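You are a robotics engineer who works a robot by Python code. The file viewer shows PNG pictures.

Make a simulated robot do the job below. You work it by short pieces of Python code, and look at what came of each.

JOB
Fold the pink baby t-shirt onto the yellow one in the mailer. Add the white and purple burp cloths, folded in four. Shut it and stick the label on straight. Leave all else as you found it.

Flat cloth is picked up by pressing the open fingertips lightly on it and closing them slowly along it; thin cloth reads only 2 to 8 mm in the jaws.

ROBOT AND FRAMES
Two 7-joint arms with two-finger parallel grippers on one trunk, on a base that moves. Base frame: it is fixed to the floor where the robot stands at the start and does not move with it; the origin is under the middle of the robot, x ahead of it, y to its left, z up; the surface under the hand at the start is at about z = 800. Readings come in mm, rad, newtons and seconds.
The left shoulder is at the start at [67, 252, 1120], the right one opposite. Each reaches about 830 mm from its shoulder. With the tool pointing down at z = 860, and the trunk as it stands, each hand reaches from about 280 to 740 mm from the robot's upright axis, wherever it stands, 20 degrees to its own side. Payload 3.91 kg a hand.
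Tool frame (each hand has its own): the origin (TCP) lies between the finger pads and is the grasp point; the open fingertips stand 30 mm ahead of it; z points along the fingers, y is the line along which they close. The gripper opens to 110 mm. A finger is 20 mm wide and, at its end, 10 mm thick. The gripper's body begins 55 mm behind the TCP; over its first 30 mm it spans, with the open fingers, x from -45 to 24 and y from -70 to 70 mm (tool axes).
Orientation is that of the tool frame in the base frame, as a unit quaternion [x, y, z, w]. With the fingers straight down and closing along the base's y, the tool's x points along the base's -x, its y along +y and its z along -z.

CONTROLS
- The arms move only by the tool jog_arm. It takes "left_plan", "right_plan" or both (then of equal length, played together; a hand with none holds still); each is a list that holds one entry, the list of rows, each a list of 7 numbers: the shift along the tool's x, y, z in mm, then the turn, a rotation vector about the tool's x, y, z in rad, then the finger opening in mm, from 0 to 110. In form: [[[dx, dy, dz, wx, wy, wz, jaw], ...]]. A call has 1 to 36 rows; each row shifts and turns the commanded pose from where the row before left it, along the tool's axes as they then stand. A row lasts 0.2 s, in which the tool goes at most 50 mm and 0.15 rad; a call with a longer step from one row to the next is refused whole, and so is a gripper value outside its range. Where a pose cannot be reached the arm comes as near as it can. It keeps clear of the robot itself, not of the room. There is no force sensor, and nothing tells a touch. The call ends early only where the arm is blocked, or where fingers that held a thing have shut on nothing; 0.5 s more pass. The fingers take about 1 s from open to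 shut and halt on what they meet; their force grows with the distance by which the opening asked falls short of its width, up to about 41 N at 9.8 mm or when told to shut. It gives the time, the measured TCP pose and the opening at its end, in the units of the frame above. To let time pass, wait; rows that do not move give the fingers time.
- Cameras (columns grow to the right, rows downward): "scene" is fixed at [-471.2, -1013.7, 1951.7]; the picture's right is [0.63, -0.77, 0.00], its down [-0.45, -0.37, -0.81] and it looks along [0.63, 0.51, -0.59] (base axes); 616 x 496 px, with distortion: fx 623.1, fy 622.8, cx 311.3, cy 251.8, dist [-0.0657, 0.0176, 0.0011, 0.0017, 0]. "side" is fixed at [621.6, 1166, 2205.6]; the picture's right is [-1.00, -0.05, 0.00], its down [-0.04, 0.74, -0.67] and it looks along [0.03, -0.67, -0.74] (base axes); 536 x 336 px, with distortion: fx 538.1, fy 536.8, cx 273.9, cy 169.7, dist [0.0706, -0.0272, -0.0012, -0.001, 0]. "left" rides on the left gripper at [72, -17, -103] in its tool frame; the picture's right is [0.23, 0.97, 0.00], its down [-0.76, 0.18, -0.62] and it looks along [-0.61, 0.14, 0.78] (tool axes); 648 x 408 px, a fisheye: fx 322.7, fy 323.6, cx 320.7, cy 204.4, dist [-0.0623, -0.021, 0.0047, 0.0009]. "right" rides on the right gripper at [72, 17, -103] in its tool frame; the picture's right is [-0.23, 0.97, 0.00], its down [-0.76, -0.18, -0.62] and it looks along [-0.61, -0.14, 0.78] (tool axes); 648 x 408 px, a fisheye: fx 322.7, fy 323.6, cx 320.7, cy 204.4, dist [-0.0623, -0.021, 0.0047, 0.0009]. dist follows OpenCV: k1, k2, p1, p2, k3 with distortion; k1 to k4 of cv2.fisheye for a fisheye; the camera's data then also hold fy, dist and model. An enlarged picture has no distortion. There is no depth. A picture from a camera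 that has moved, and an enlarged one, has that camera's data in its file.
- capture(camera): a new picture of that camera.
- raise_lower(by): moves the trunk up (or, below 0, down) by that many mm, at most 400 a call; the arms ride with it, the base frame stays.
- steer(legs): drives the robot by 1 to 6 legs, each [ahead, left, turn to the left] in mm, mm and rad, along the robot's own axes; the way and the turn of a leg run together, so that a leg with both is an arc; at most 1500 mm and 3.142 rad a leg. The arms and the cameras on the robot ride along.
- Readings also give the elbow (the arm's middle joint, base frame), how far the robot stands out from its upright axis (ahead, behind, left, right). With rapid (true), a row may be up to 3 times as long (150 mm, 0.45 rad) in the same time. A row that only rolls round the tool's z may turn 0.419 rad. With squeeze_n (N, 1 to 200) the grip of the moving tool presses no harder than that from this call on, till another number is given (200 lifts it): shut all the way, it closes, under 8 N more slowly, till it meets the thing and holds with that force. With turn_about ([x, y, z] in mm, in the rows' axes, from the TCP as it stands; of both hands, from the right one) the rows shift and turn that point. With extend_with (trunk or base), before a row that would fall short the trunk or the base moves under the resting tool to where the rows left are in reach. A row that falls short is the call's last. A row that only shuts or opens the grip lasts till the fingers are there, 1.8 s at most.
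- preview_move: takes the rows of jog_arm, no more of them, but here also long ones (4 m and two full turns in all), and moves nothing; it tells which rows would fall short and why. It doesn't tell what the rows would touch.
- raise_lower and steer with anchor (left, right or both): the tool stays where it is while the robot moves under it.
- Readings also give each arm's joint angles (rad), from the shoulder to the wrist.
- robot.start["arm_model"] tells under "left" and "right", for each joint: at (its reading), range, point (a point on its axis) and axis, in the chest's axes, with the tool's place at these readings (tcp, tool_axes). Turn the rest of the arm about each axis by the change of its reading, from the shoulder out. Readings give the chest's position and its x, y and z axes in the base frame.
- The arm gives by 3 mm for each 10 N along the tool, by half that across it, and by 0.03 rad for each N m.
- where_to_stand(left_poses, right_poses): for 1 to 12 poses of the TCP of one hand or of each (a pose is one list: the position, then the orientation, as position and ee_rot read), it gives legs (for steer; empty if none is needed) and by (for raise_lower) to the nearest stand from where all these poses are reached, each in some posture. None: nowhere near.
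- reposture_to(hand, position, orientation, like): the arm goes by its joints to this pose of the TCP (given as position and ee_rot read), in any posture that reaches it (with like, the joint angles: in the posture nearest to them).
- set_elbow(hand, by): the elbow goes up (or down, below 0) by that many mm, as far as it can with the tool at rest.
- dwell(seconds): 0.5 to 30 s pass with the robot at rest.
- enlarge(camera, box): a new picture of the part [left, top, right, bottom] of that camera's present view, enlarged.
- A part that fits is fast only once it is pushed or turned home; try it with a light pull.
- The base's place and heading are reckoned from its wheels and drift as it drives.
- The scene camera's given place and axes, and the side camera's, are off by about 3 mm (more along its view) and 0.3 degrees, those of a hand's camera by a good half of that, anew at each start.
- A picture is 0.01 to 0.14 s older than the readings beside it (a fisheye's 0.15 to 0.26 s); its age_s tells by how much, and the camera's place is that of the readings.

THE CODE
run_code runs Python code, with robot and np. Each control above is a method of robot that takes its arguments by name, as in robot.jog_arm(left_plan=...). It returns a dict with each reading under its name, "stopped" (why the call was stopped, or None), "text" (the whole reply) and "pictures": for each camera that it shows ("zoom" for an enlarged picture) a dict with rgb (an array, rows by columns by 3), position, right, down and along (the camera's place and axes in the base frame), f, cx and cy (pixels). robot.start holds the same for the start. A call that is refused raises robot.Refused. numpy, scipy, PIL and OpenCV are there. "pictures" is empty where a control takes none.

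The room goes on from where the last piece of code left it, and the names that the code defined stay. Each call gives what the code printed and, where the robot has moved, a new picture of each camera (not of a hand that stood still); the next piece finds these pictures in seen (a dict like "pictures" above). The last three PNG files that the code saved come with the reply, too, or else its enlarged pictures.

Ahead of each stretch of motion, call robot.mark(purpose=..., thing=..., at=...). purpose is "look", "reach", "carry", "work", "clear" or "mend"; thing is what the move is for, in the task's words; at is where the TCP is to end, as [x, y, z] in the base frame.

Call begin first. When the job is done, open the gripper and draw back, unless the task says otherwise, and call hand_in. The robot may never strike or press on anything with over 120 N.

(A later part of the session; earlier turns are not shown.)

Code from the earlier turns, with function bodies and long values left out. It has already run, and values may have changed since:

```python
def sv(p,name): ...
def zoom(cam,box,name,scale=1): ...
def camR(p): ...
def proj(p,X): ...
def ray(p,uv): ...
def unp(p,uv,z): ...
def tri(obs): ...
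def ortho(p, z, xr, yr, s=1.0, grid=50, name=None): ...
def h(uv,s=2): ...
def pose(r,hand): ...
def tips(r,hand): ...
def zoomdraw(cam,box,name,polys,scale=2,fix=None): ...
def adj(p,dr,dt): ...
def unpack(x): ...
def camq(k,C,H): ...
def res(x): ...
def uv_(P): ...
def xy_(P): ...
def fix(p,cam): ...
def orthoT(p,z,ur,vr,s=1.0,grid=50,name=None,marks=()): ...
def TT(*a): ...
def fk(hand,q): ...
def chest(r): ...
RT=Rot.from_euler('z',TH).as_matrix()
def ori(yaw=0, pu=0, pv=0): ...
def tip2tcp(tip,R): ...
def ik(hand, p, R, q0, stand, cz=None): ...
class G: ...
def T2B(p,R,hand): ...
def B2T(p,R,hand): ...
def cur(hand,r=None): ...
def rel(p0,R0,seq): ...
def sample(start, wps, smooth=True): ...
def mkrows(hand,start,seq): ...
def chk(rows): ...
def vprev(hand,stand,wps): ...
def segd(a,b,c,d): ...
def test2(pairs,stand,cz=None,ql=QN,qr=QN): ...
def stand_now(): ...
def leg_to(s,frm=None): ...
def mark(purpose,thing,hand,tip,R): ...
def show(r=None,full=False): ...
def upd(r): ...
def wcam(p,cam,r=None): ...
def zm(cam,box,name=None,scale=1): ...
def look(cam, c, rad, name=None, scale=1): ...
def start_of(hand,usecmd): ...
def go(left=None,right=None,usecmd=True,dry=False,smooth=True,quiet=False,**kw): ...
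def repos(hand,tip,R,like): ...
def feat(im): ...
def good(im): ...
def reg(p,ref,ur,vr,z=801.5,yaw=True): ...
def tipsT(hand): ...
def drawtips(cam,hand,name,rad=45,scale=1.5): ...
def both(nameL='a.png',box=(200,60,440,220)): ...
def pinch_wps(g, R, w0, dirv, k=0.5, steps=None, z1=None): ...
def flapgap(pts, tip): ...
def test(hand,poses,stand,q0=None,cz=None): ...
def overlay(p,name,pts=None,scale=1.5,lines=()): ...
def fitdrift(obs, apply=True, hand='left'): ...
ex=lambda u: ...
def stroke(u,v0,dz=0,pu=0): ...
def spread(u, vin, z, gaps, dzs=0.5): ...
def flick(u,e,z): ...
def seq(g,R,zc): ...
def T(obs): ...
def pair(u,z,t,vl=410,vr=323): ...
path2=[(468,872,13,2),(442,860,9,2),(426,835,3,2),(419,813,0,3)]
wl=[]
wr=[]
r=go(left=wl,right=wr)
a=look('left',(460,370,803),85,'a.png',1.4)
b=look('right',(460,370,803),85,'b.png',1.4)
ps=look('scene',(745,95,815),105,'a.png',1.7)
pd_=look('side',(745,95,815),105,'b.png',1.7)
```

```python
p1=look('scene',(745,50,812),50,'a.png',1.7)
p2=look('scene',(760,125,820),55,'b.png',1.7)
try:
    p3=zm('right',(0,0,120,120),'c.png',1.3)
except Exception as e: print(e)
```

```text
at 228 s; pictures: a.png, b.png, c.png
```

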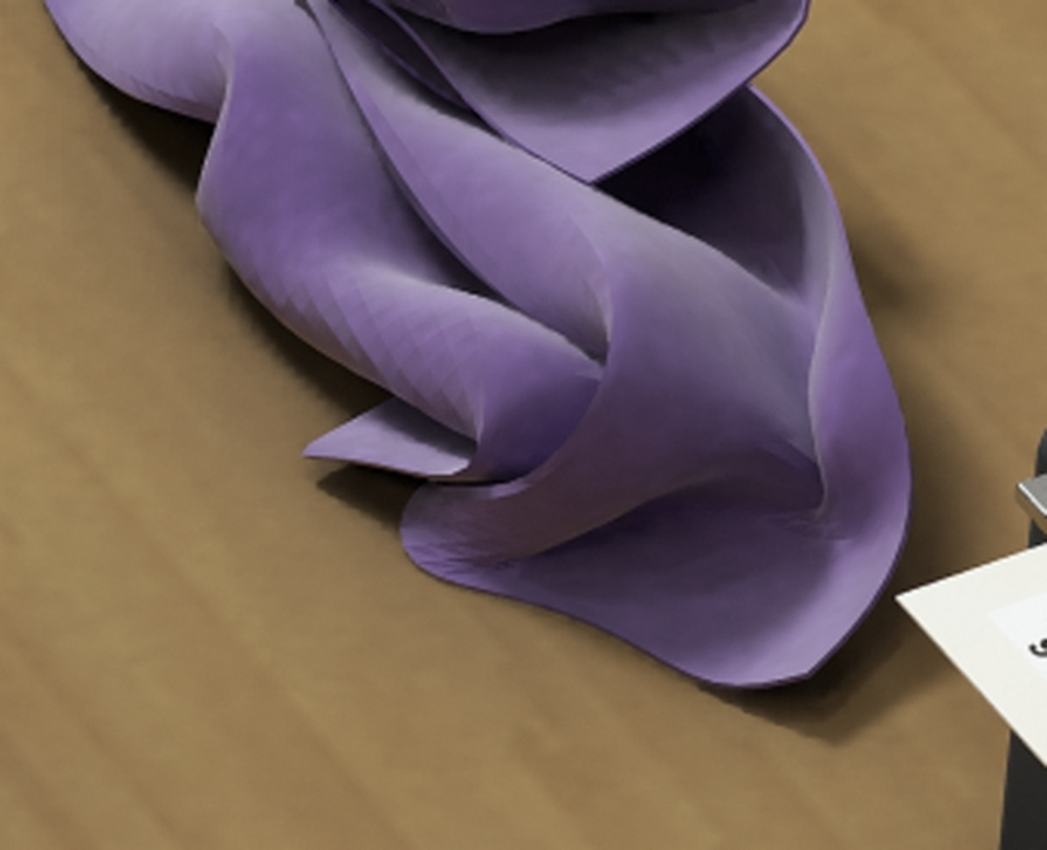

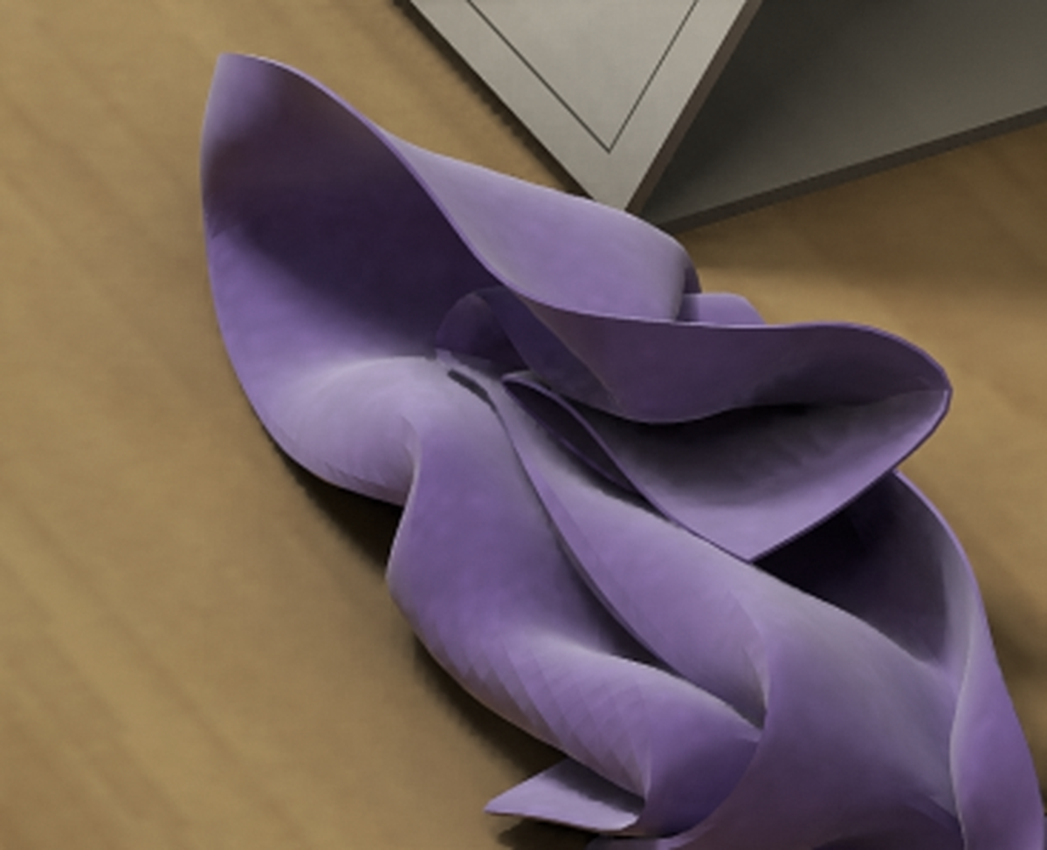

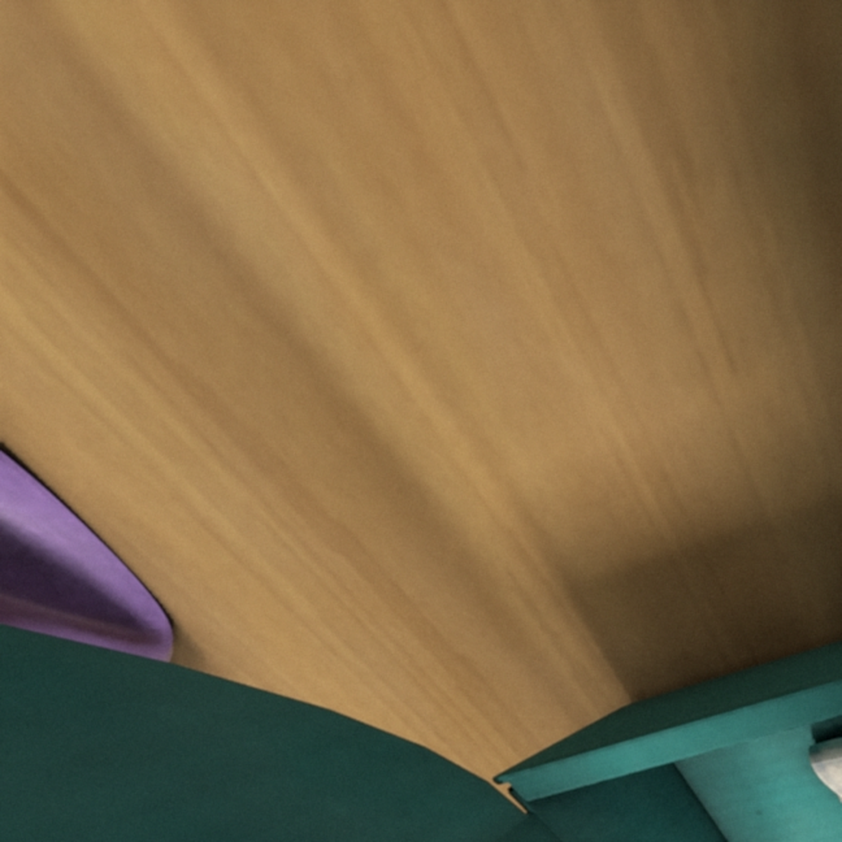

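```python
for j in robot.start['arm_model']['right']['joints'] if isinstance(robot.start['arm_model']['right'],dict) and 'joints' in robot.start['arm_model']['right'] else []:
    print(j.get('range'))
S=tuple(stand_now())
test('right',[(np.array([470,180,950.]),ori(90,3,3)),(np.array([570,75,940.]),ori(90,10,0)),(np.array([680,60,895.]),ori(90,18,0)),(np.array([745,0,802.]),ori(120,30,15)),(np.array([728,62,802.]),ori(0,20,0)),(np.array([750,180,830.]),ori(90,15,15))],S)
wr=[(np.array([470,180,950.]),ori(90,3,3),40,4),(np.array([570,75,940.]),ori(90,10,0),45,4),(np.array([680,60,895.]),ori(90,18,0),45,4)]
r=go(right=wr,dry=True)
```

```text
right [470. 180. 950.] [ 2.14  0.41 -1.49  2.06  1.63 -1.59  0.08] err 0 0.00 elbow [ 455. -139. 1145.] lid gap [372. 171. 122.]
right [570.  75. 940.] [ 2.14  0.65 -1.55  1.95  1.48 -1.56 -0.28] err 0 0.00 elbow [ 420. -212. 1142.] lid gap [443. 164. 124.]
right [680.  60. 895.] [ 2.06  0.58 -1.62  1.63  1.29 -1.37 -0.49] err 0 0.00 elbow [ 433. -191. 1119.] lid gap [420. 144. 141.]
right [745.   0. 802.] [ 1.87  0.73 -1.68  1.47  1.18 -0.79 -1.12] err 0 0.00 elbow [ 401. -234. 1066.] lid gap [458. 250. 243.]
right [728.  62. 802.] [ 1.78  0.47 -1.46  1.36  1.05 -1.29  0.94] err 0 0.00 elbow [ 437. -157. 1036.] lid gap [386. 149. 149.]
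right [750. 180. 830.] [ 1.84  0.22 -1.42  1.06  1.31 -1.18 -0.71] err 0 0.00 elbow [ 462.  -79. 1050.] lid gap [305. 122. 125.]
right 12 rows, max step (np.float64(40.3), np.float64(0.035))
every row is in reach
at 228 s; pictures: scene, side
```

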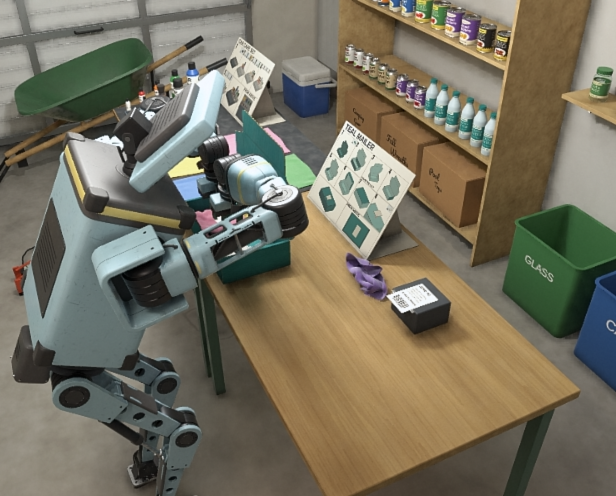

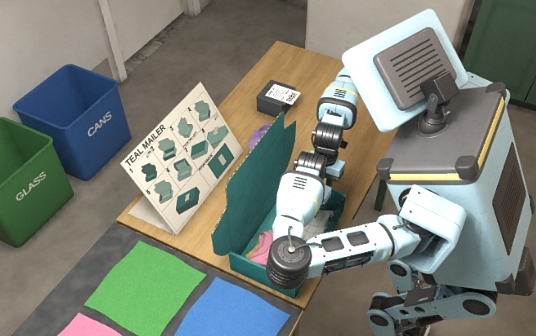

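```python
mark('reach','purple burp cloth','right',np.array([735,40,803.]),ori(90,18,0))
r=go(right=wr)
q1=look('right',(755,90,815),115,'a.png',1.5)
q2=look('right',(745,35,810),55,'b.png',1.5)
q3=look('right',(765,140,825),60,'c.png',1.5)
```

```text
left tip [439.6 410.1 930.3] z [ 0.001 -0.05  -0.999] y [ 1.    -0.018  0.002] jaw 30.2 q [ 2.23  0.93 -1.64  2.34  1.69 -1.49 -0.18]
right tip [679.2  59.7 894.4] z [ 0.309  0.004 -0.951] y [-0.951 -0.002 -0.309] jaw 43.7 q [ 2.22  0.56 -1.84  1.64  1.41 -1.23 -0.46]
t 231.4 stand [ 71.6 218.1  -0.1] chest [210.2, 145.3, 1129.7]
right meas-cmd [-0.8 -0.4 -0.6] [0.003 0.    0.003]
at 231 s; pictures: scene, right, side, a.png, b.png, c.png
```

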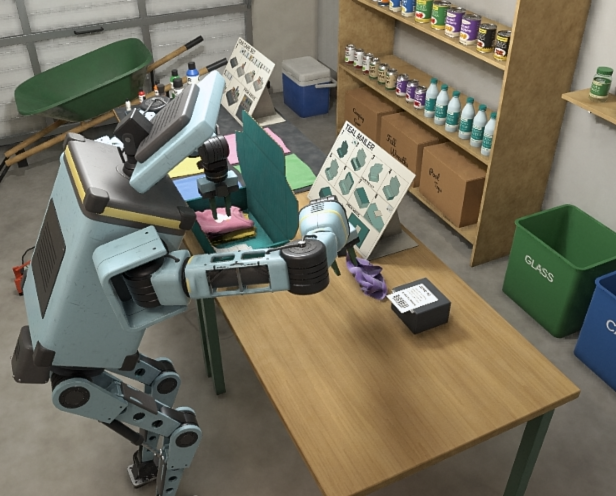

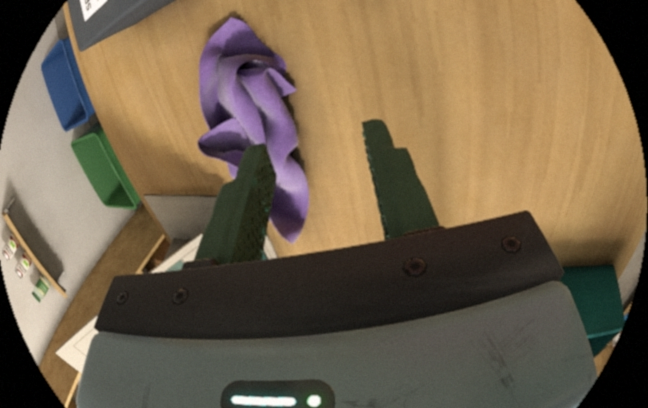

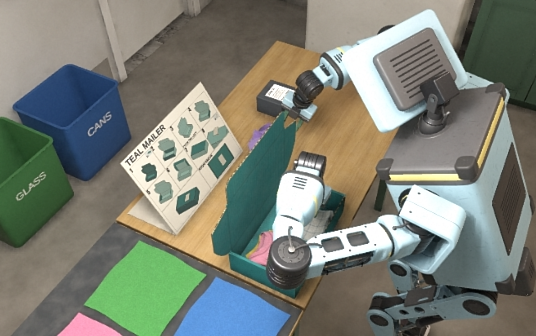

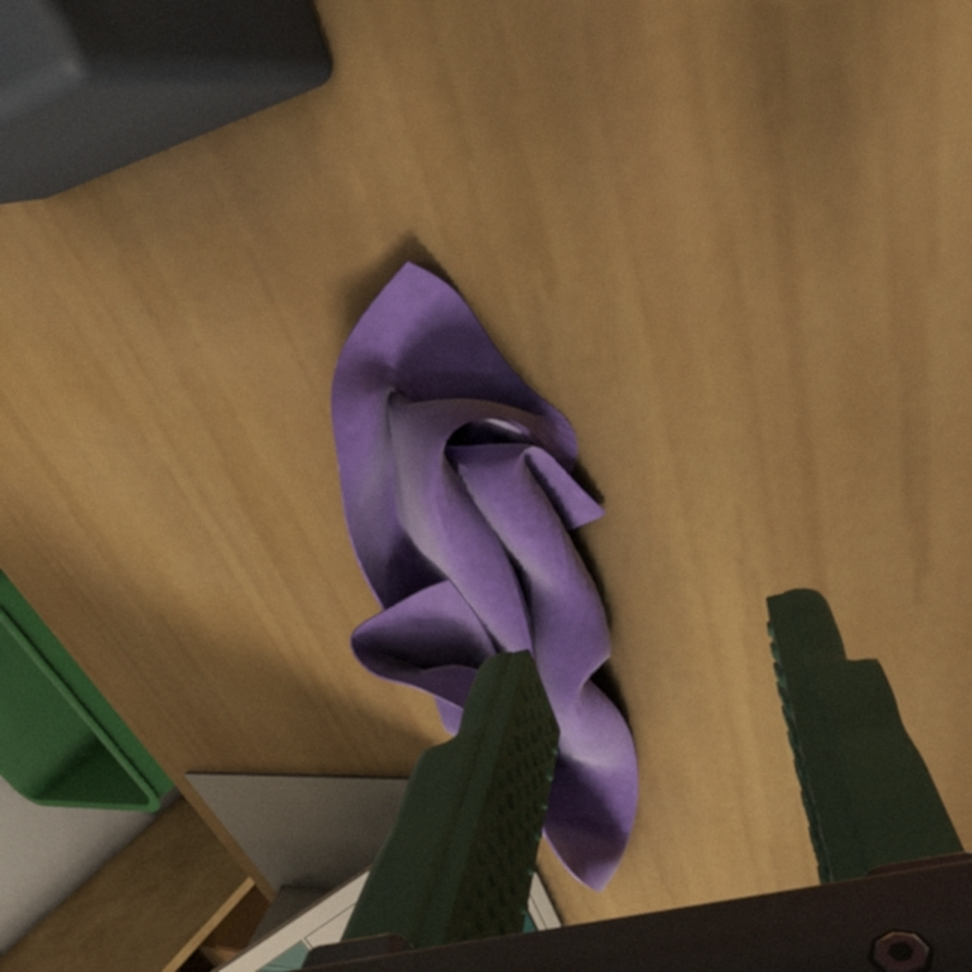

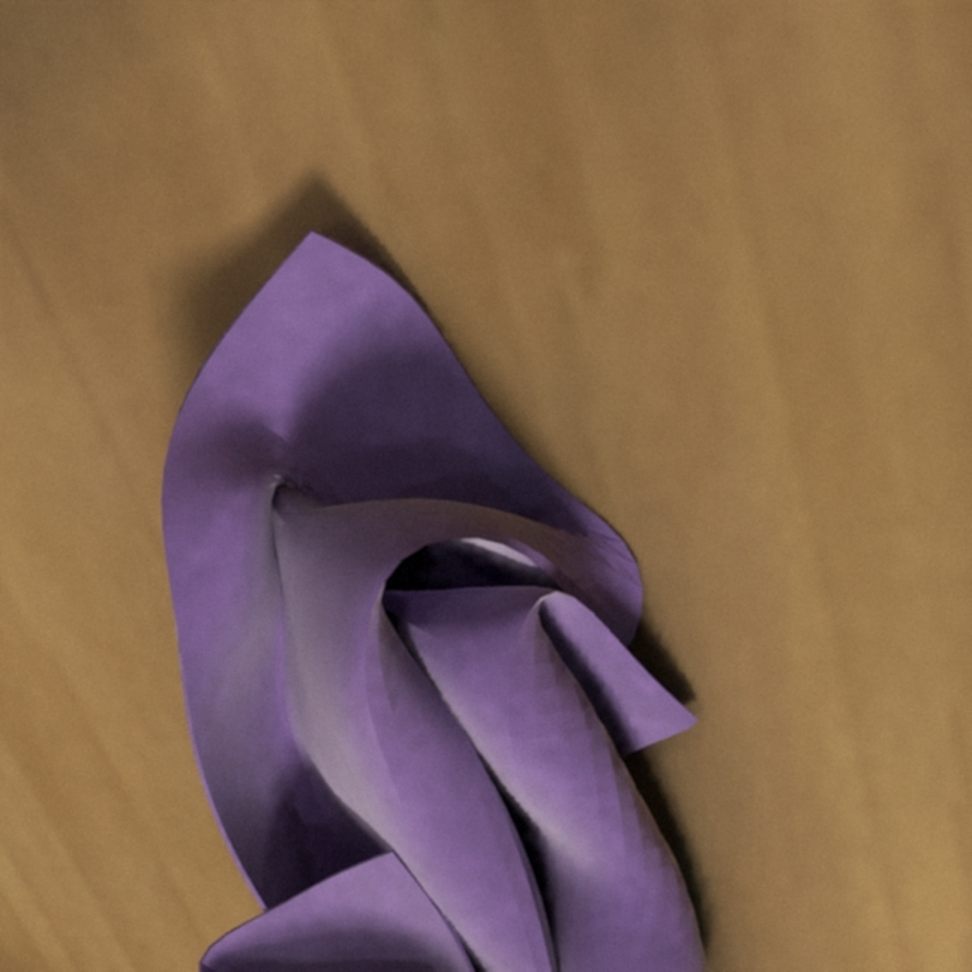

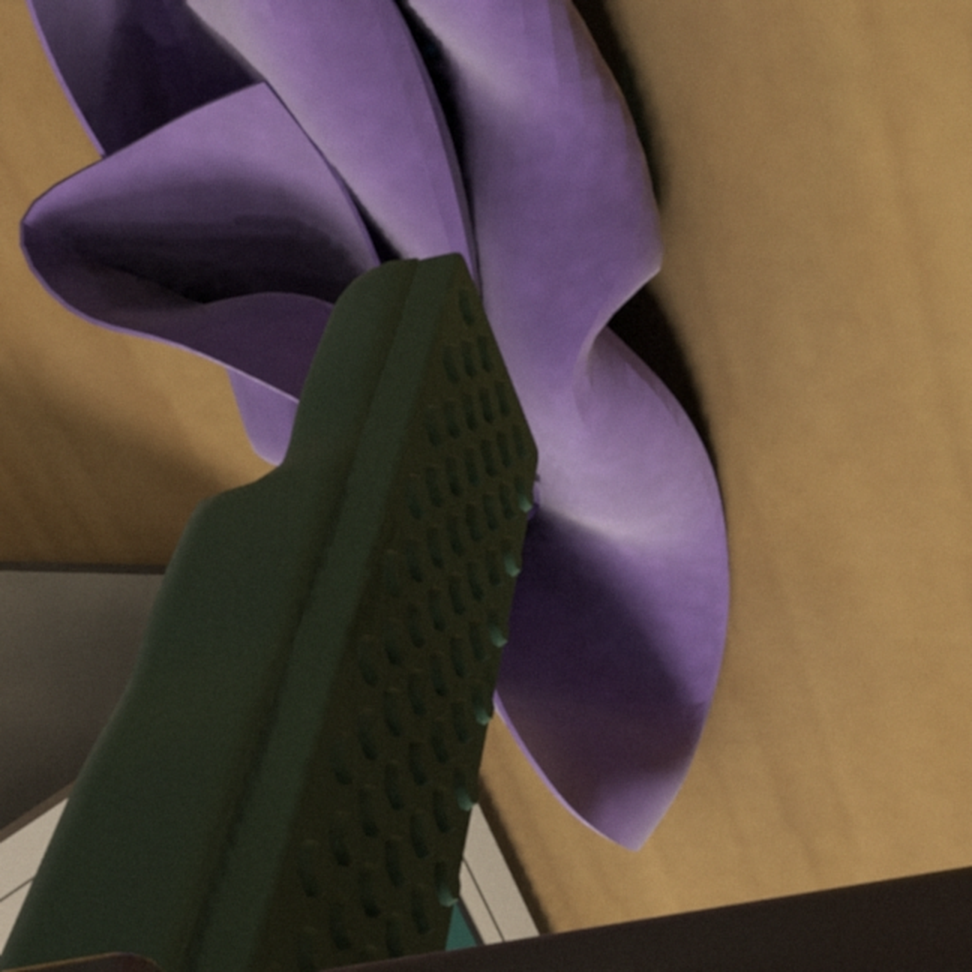

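```python
def shiftcam(p,d):
    q=dict(p); q['position']=np.array(p['position'],float)+RT@np.array(d,float); return q
dR=(-6,7,0)
Q1,Q2,Q3=[shiftcam(p,dR) for p in (q1,q2,q3)]
print('C',T([(Q2,h((311,232),1.5)),(p1,h((805,676),1.7))]))
print('A',T([(Q2,h((698,720),1.5)),(p1,h((303,456),1.7))]))
print('B',T([(Q3,h((263,83),1.5)),(p2,h((750,561),1.7))]))
print('D',T([(Q3,h((637,850),1.5)),(p2,h((222,54),1.7))]))
print('arch',T([(Q3,h((22,235),1.5)),(p2,h((950,392),1.7))]), T([(pd_,h((316,157),1.7)),(p2,h((950,392),1.7))]))
print('disp corner',uv_(unp(Q1,h((331,78),1.5),799))[0].round(1), uv_(unp(ps,h((823,722),1.7),799))[0].round(1))
print('card corner',uv_(unp(ps,h((566,219),1.7),799))[0].round(1))
def curve(pa,pts_a,sa,pb,pts_b,sb):
    # match each point of polyline a to polyline b by the epipolar constraint
    B=np.array(pts_b,float); t=np.linspace(0,len(B)-1,400); Bd=np.c_[np.interp(t,range(len(B)),B[:,0]),np.interp(t,range(len(B)),B[:,1])]
    rb=ray(pb,h(Bd,sb)); ob=np.array(pb['position'],float); oa=np.array(pa['position'],float); out=[]
    for x in pts_a:
        ra=ray(pa,h(x,sa))[0]; n=np.cross(ra,ob-oa); n/=np.linalg.norm(n); k=np.argmin(abs(rb@n))
        X,res=tri([(pa,h(x,sa)),(pb,h(Bd[k],sb))]); out.append(uv_(X)); print(x,Bd[k].round(),uv_(X).round(0),res)
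    return out
print('C near edge'); curve(Q2,[(385,272),(425,315),(490,415),(560,485),(630,545)],1.5,p1,[(805,676),(745,686),(700,678),(600,630),(500,595),(420,570),(400,530)],1.7)
print('C far edge'); curve(Q2,[(255,295),(195,380),(165,470),(175,620),(200,780)],1.5,p1,[(805,676),(860,620),(900,560),(911,470),(880,340),(830,190),(750,85)],1.7)
print('D near edge'); curve(Q3,[(680,780),(712,700),(730,580),(715,470),(660,375)],1.5,p2,[(222,54),(203,130),(203,210),(220,330),(270,430),(340,485),(400,503)],1.7)
print('D top edge'); curve(Q3,[(580,818),(535,765),(497,700)],1.5,p2,[(222,54),(280,65),(340,100),(400,155),(460,235),(520,298)],1.7)
```

```text
C (array([755.,  -5., 807.]), array([0.4, 0.4]))
A (array([722.,  67., 802.]), array([0.9, 0.9]))
B (array([768.,  73., 826.]), array([0.5, 0.5]))
D (array([767., 227., 814.]), array([0.2, 0.2]))
arch (array([810.,  88., 834.]), array([0.6, 0.6])) (array([809.,  86., 834.]), array([0.4, 0.4]))
disp corner [763.2 -42.3 799. ] [763.7 -38.9 799. ]
card corner [812.3 181.7 799. ]
C near edge
(385, 272) [723. 682.] [747.   2. 805.] [0. 0.]
(425, 315) [676. 666.] [744.   7. 804.] [0. 0.]
(490, 415) [598. 629.] [741.  21. 801.] [0. 0.]
(560, 485) [505. 597.] [733.  31. 802.] [0. 0.]
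(630, 545) [420. 570.] [725.  41. 802.] [0.6 0.6]
C far edge
(255, 295) [857. 623.] [766.   0. 809.] [0. 0.]
(195, 380) [903. 532.] [777.   8. 814.] [0. 0.]
(165, 470) [902. 432.] [781.  16. 823.] [0. 0.]
(175, 620) [869. 308.] [787.  34. 828.] [0. 0.]
(200, 780) [817. 173.] [792.  56. 832.] [0. 0.]
D near edge
(680, 780) [203. 151.] [758. 215. 808.] [0. 0.]
(712, 700) [211. 266.] [765. 224. 777.] [0. 0.]
(730, 580) [220. 331.] [725. 152. 828.] [0.9 0.9]
(715, 470) [220. 331.] [695.  97. 876.] [0.5 0.5]
(660, 375) [213. 280.] [671.  56. 921.] [0. 0.]
D top edge
(580, 818) [283.  67.] [763. 200. 832.] [0. 0.]
(535, 765) [341. 101.] [763. 183. 836.] [0. 0.]
(497, 700) [391. 146.] [761. 165. 841.] [0. 0.]
at 231 s; pictures: none, as the robot has not moved
```

```python
gC=np.array([765,2.5,802.])
for pu in (0,6,10):
    RC=ori(84,pu,10)
    wr=[(gC+[-12,-6,48],RC,66,4),(gC+[0,0,33*np.sin(np.radians(pu))+1],RC,66,3)]
    r=go(right=wr,dry=True)
    test('right',[(gC,RC)],S)
    print([ (gC+RC@np.array(x)).round(0) for x in [(24,70,-85),(24,-70,-85),(72,17,-133)]])
```

```text
right 7 rows, max step (np.float64(38.6), np.float64(0.095))
every row is in reach
right [765.   2. 802.] [ 1.89  0.24 -1.5   0.51  1.63 -1.39 -1.23] err 0 0.00 elbow [ 464.  -86. 1064.] lid gap [310. 258. 270.]
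[array([693., -29., 883.]), array([832., -43., 880.]), array([741., -89., 921.])]
right 7 rows, max step (np.float64(38.3), np.float64(0.076))
every row is in reach
right [765.   2. 802.] [ 1.88  0.39 -1.53  0.81  1.58 -1.27 -1.06] err 0 0.00 elbow [ 452. -133. 1062.] lid gap [358. 269. 266.]
[array([684., -27., 875.]), array([823., -44., 887.]), array([727., -89., 918.])]
right 7 rows, max step (np.float64(38.0), np.float64(0.066))
every row is in reach
right [765.   2. 802.] [ 1.88  0.45 -1.55  0.94  1.55 -1.19 -0.98] err 0 0.00 elbow [ 446. -153. 1063.] lid gap [379. 267. 263.]
[array([679., -26., 869.]), array([816., -45., 890.]), array([718., -88., 915.])]
at 231 s; pictures: scene, side
```

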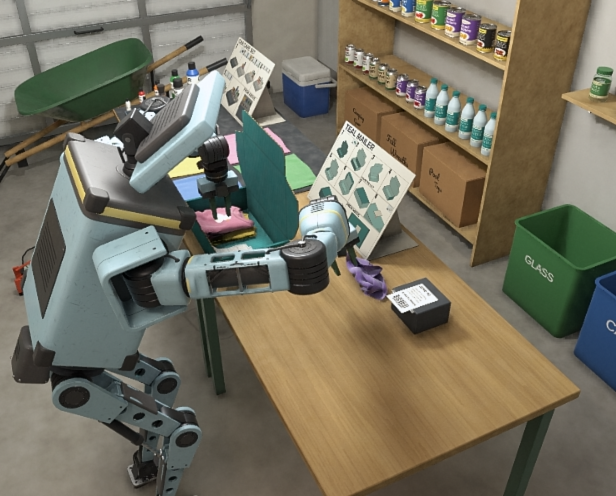

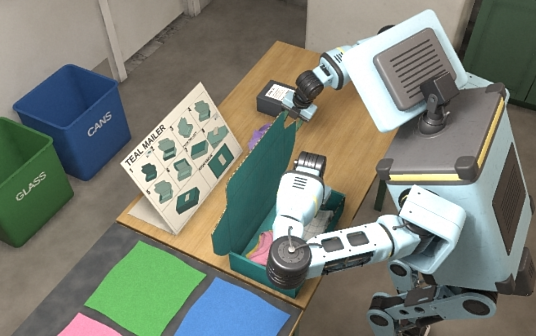

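```python
RC=ori(84,6,8); gC=np.array([765,2.5,802.])
wr=[(gC+[-10,-5,48],RC,66,4),(gC+[0,0,4.5],RC,66,3)]
mark('reach','purple burp cloth','right',gC,RC)
r=go(right=wr)
q=zm('right',(160,40,460,240),'a.png',1.4)
```

```text
left tip [439.9 410.1 930.1] z [ 0.001 -0.05  -0.999] y [ 1.    -0.018  0.002] jaw 30.2 q [ 2.22  0.93 -1.65  2.34  1.69 -1.49 -0.18]
right tip [764.3   2.3 806.3] z [ 0.104  0.136 -0.985] y [-0.99   0.113 -0.089] jaw 66.0 q [ 1.97  0.38 -1.74  0.83  1.73 -1.21 -1.04]
t 233.9 stand [ 71.6 218.1  -0.1] chest [210.2, 145.3, 1130.6]
right meas-cmd [-0.7 -0.2 -0.1] [-0.003 -0.     0.004]
at 234 s; pictures: scene, right, side, a.png
```

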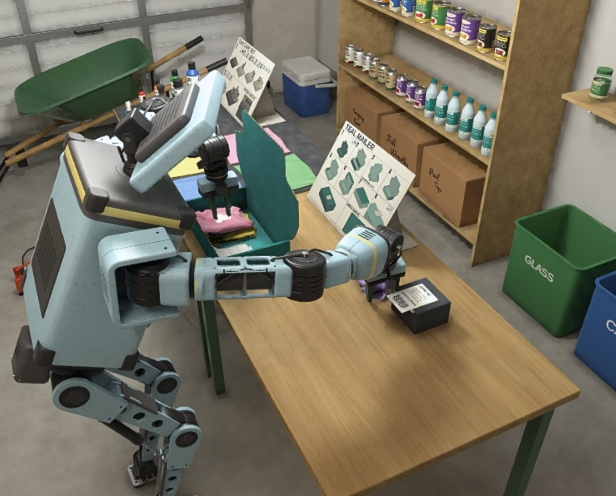

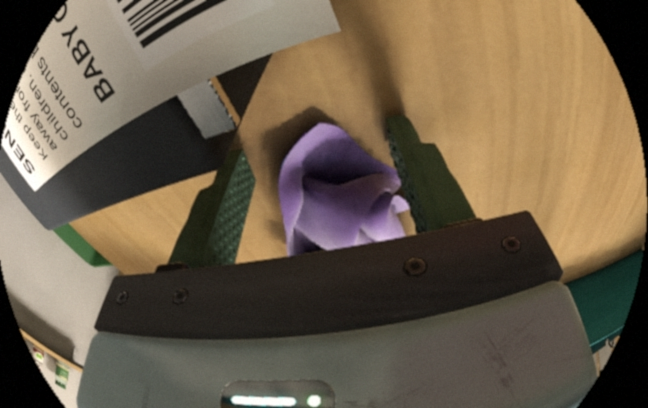

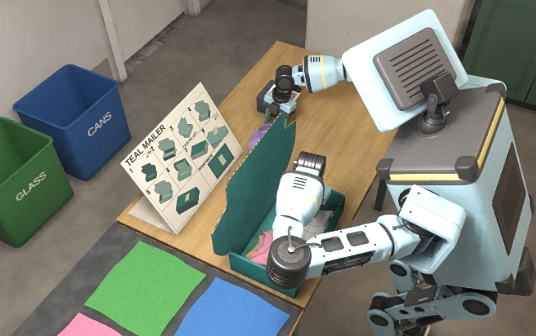

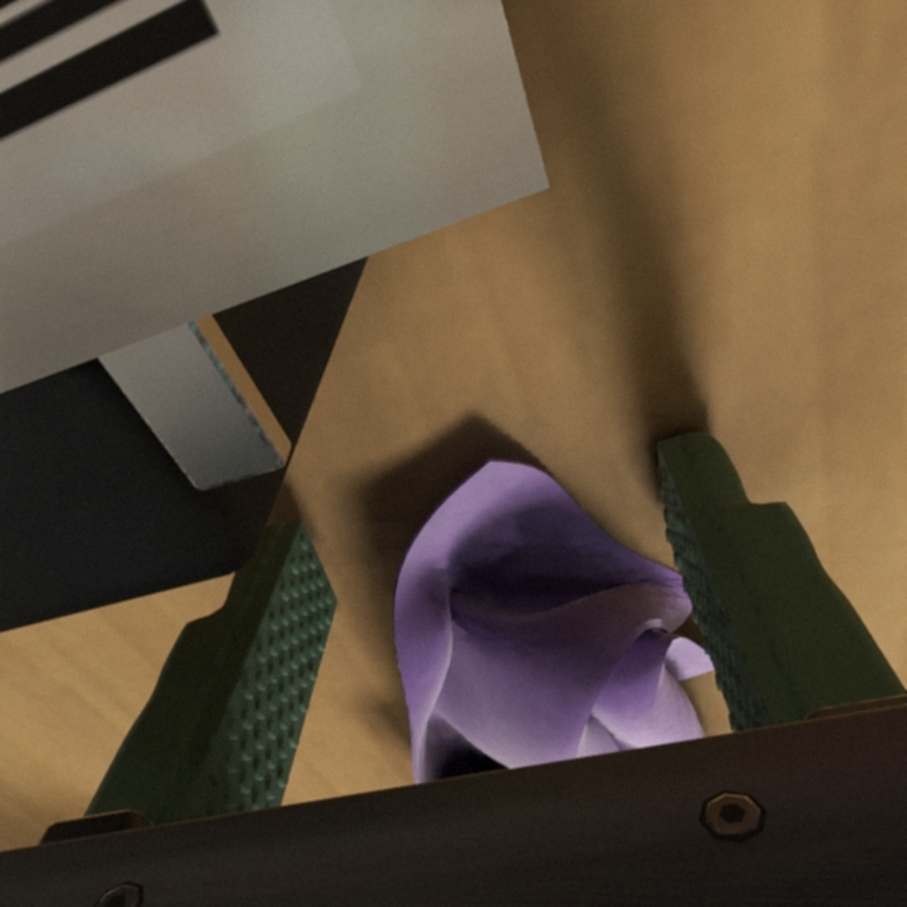

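```python
g=gC+[0,3,0]
wr=[(g+[0,0,(j/2)*0.105-0.6],RC,j,1) for j in (58,48,38,28,18,10,4,0,0)]
wr+=[(g+[-8,3,45],RC,0,3)]
mark('reach','purple burp cloth','right',g,RC)
r=go(right=wr)
q=zm('right',(160,40,460,240),'a.png',1.4)
look('scene',(745,95,830),130,'b.png',1.5)
```

```text
left tip [439.7 410.2 930.1] z [ 0.001 -0.05  -0.999] y [ 1.    -0.018  0.002] jaw 30.2 q [ 2.22  0.93 -1.65  2.34  1.69 -1.49 -0.18]
right tip [756.1   7.8 846.9] z [ 0.105  0.136 -0.985] y [-0.989  0.119 -0.089] jaw 1.7 q [ 2.03  0.43 -1.72  0.95  1.71 -1.27 -0.96]
t 237.6 stand [ 71.6 218.1  -0.1] chest [210.1, 145.5, 1130.6]
right meas-cmd [-0.9 -0.6 -0. ] [-0.002  0.    -0.002]
at 238 s; pictures: scene, right, side, a.png, b.png
```

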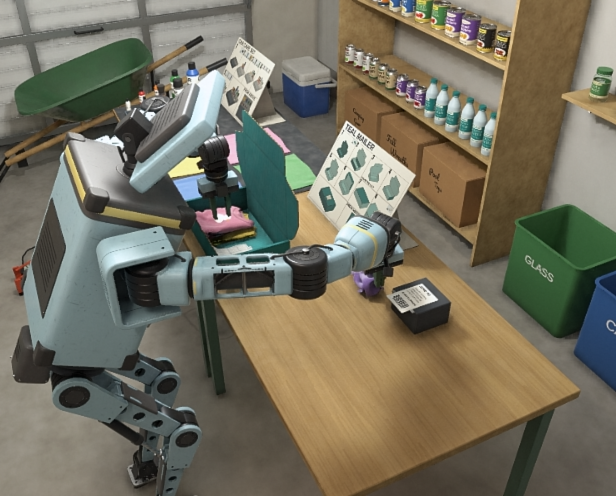

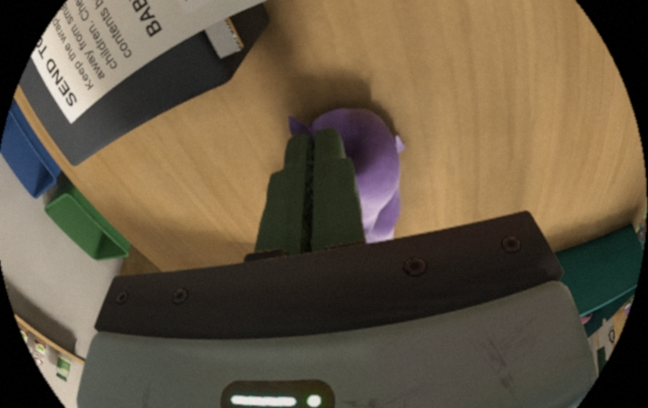

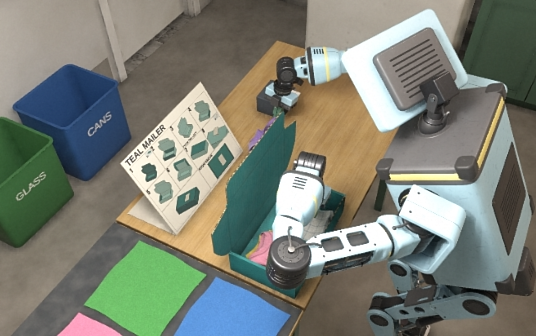

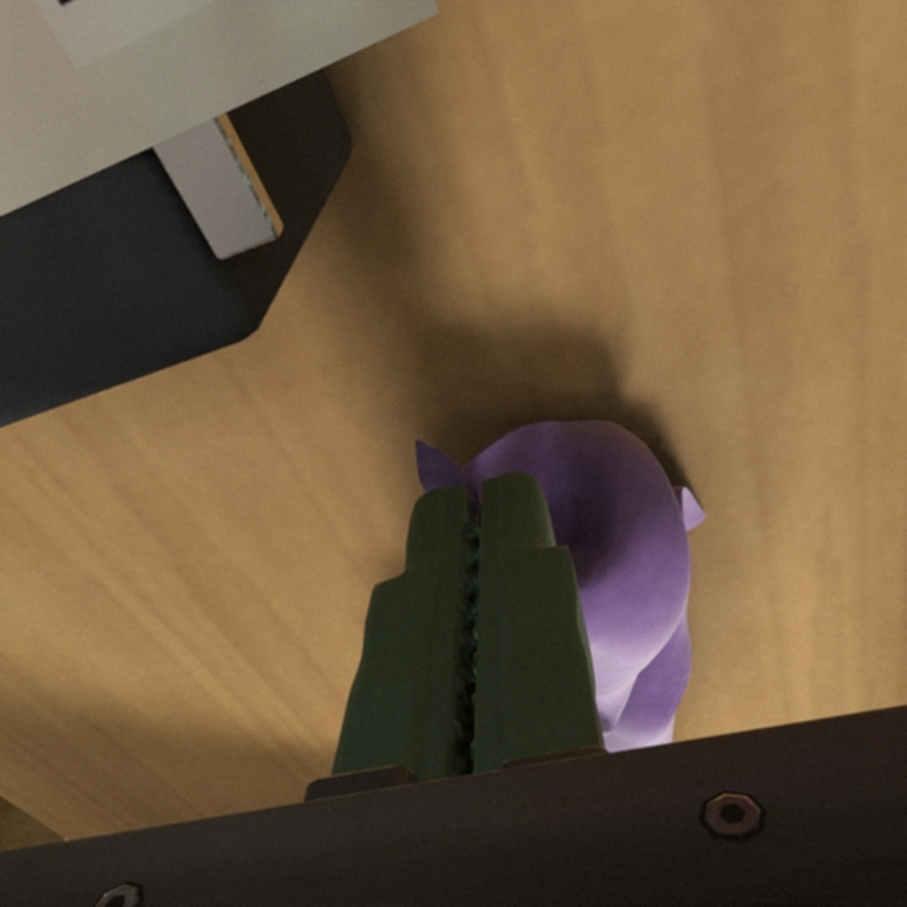

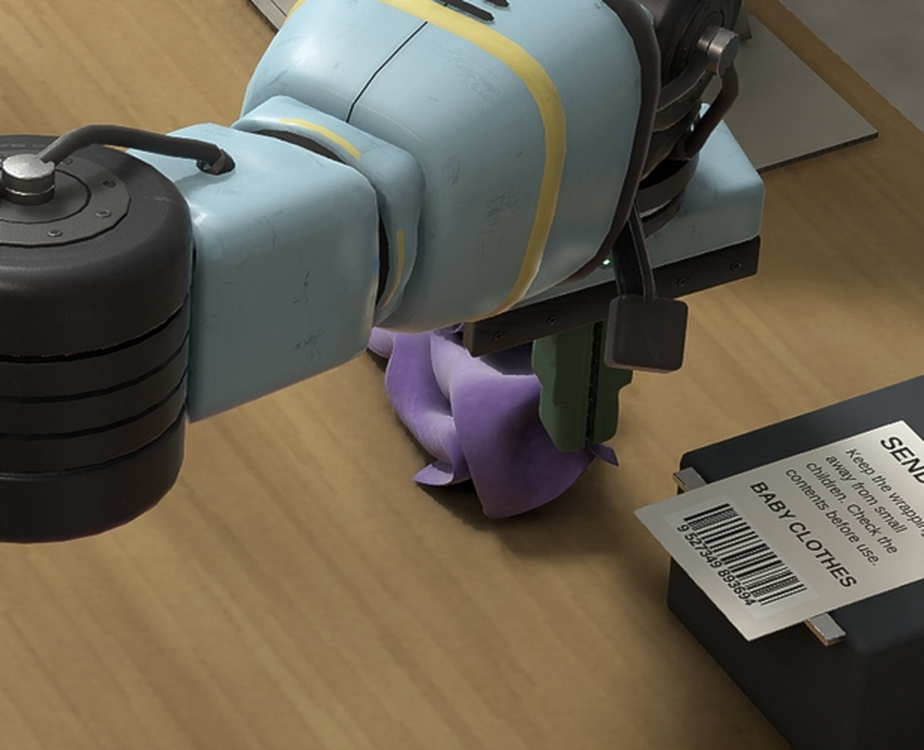

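```python
am=robot.start['arm_model']['right']; print(type(am), am.keys() if isinstance(am,dict) else len(am))
try: print([j['range'] for j in am['joints']])
except Exception as e: print(am)
wr=[(np.array([715,15,960.]),ori(86,12,6),0,4),(np.array([630,10,1090.]),ori(90,22,5),0,5),(np.array([560,-10,1185.]),ori(90,35,5),0,5)]
test('right',[(w[0],w[1]) for w in wr],S)
r=go(right=wr,dry=True)
```

```text
<class 'dict'> dict_keys(['at', 'range', 'point', 'axis', 'slides', 'tcp', 'tool_axes'])
{'at': [0.59498, 1.89054, 0.20403, 1.83713, 1.96838, -1.76889, 0.32777], 'range': [[-1.15192, 2.96706], [-0.40143, 2.56563], [-2.56563, 2.56563], [0.03491, 2.51327], [-2.86234, 2.86234], [-2.00713, 2.00713], [-3.00197, 3.00197]], 'point': [[20.0, -182.0, 0.0], [20.0, -252.0, 0.0], [2.4, -346.8, 26.0], [-17.5, -566.0, 107.9], [54.1, -562.4, 181.4], [205.5, -497.3, 309.8], [231.6, -497.2, 261.4]], 'axis': [[0.0, -1.0, 0.0], [-0.8281, 0.0, -0.5605], [-0.1762, -0.9493, 0.2603], [-0.6889, 0.3078, 0.6562], [0.7247, 0.3114, 0.6147], [0.2807, -0.9481, 0.1494], [0.4743, 0.0018, -0.8803]], 'slides': [False, False, False, False, False, False, False], 'tcp': [295.7, -497.0, 142.6], 'tool_axes': [[-0.8803, 0.0042, -0.4743], [0.0029, 1.0, 0.0035], [0.4743, 0.0018, -0.8803]]}
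right [715.  15. 960.] [ 2.14  0.6  -1.53  1.37  1.54 -1.44 -0.72] err 0 0.00 elbow [ 428. -198. 1143.] lid gap [430. 245. 218.]
right [ 630.   10. 1090.] [ 2.35  0.79 -1.43  1.8   1.57 -1.59 -0.53] err 0 0.00 elbow [ 382. -250. 1197.] lid gap [483. 308. 193.]
right [ 560.  -10. 1185.] [ 2.53  0.93 -1.3   2.05  1.6  -1.68 -0.41] err 0 0.00 elbow [ 333. -283. 1228.] lid gap [506. 386. 241.]
right 14 rows, max step (np.float64(32.8), np.float64(0.045))
every row is in reach
at 238 s; pictures: scene, side
```

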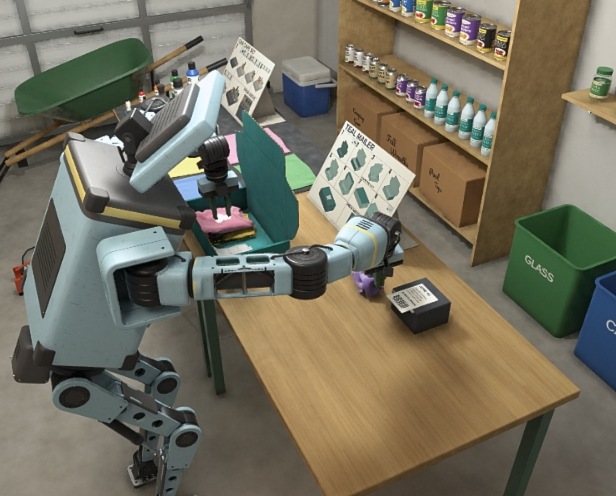

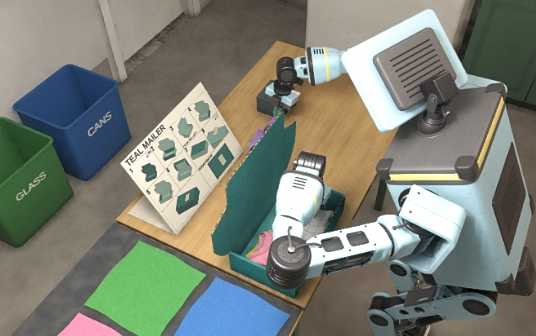

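```python
mark('work','purple burp cloth','right',wr[-1][0],wr[-1][1])
r=go(right=wr)
s1=look('scene',(560,0,1000),210,'a.png',1.5)
s2=look('side',(560,0,1000),210,'b.png',1.5)
q=zm('right',(160,0,460,220),'c.png',1.3)
```

```text
left tip [439.8 410.1 930.1] z [-0.001 -0.049 -0.999] y [ 1.    -0.018 -0.   ] jaw 30.2 q [ 2.22  0.93 -1.65  2.34  1.69 -1.49 -0.18]
right tip [ 559.7  -11.1 1185. ] z [ 0.569  0.074 -0.819] y [-0.822  0.045 -0.567] jaw 1.7 q [ 2.65  0.95 -1.45  2.05  1.65 -1.61 -0.42]
t 241.1 stand [ 71.6 218.1  -0.1] chest [210.3, 145.3, 1130.5]
right meas-cmd [-0.2 -1.2  0.1] [-0.001  0.005  0.005]
at 243 s; pictures: scene, right, side, a.png, b.png, c.png
```

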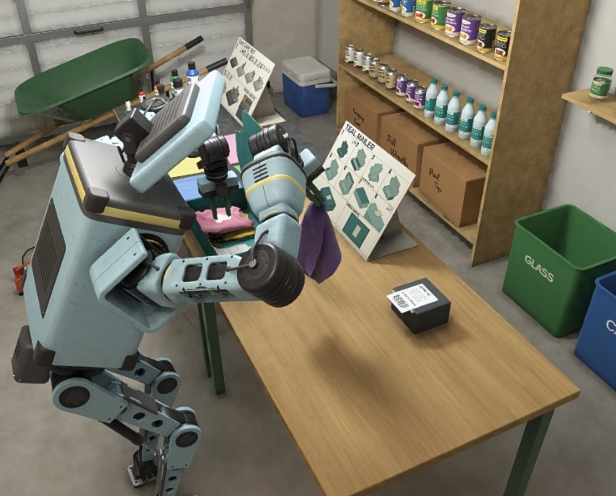

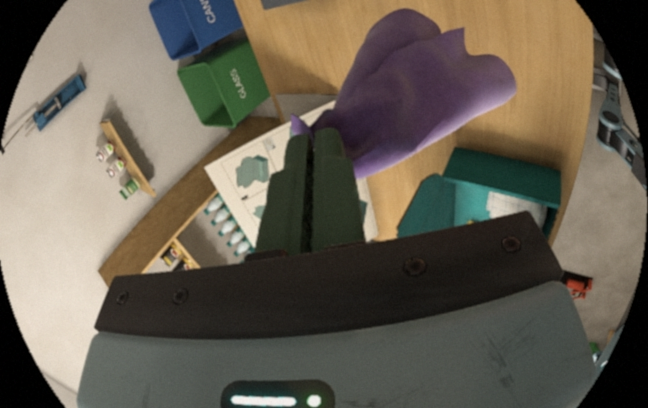

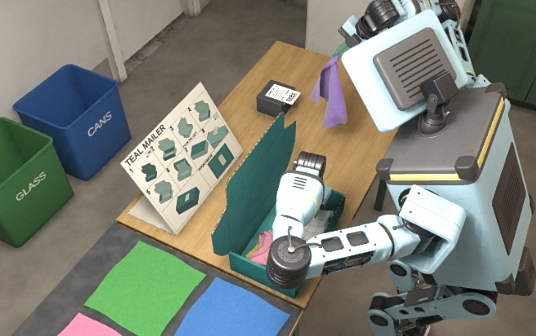

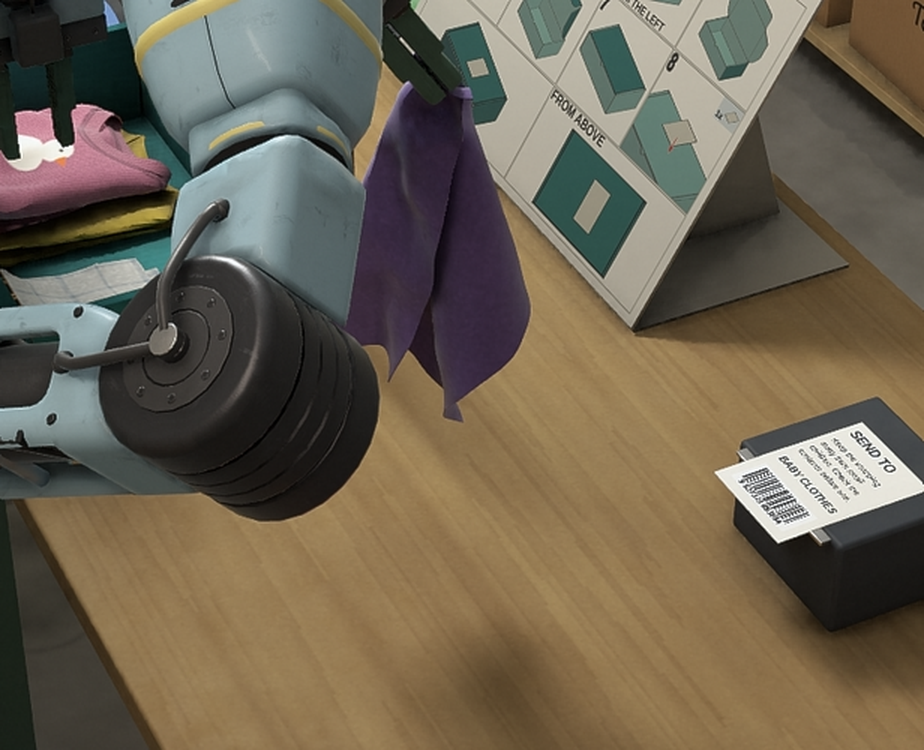

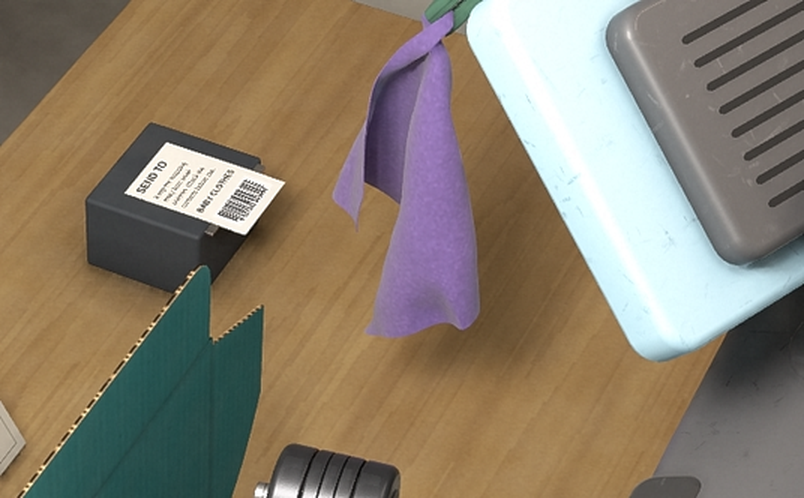

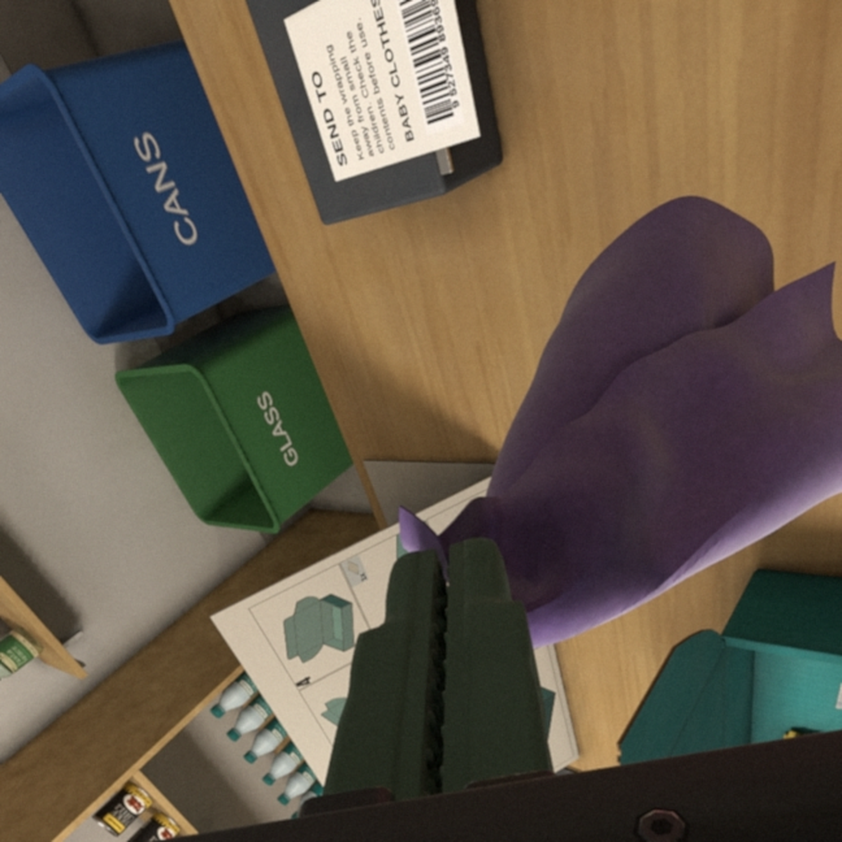

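```python
s1=zm('scene',(290,190,360,290),'a.png',1.6)
s2=zm('side',(295,50,365,135),'b.png',2.2)
q=zm('right',(320,0,540,190),'c.png',1.3)
print(s1['rgb'].shape,s2['rgb'].shape)
```

```text
(500, 616, 3) (332, 536, 3)
at 245 s; pictures: a.png, b.png, c.png
```

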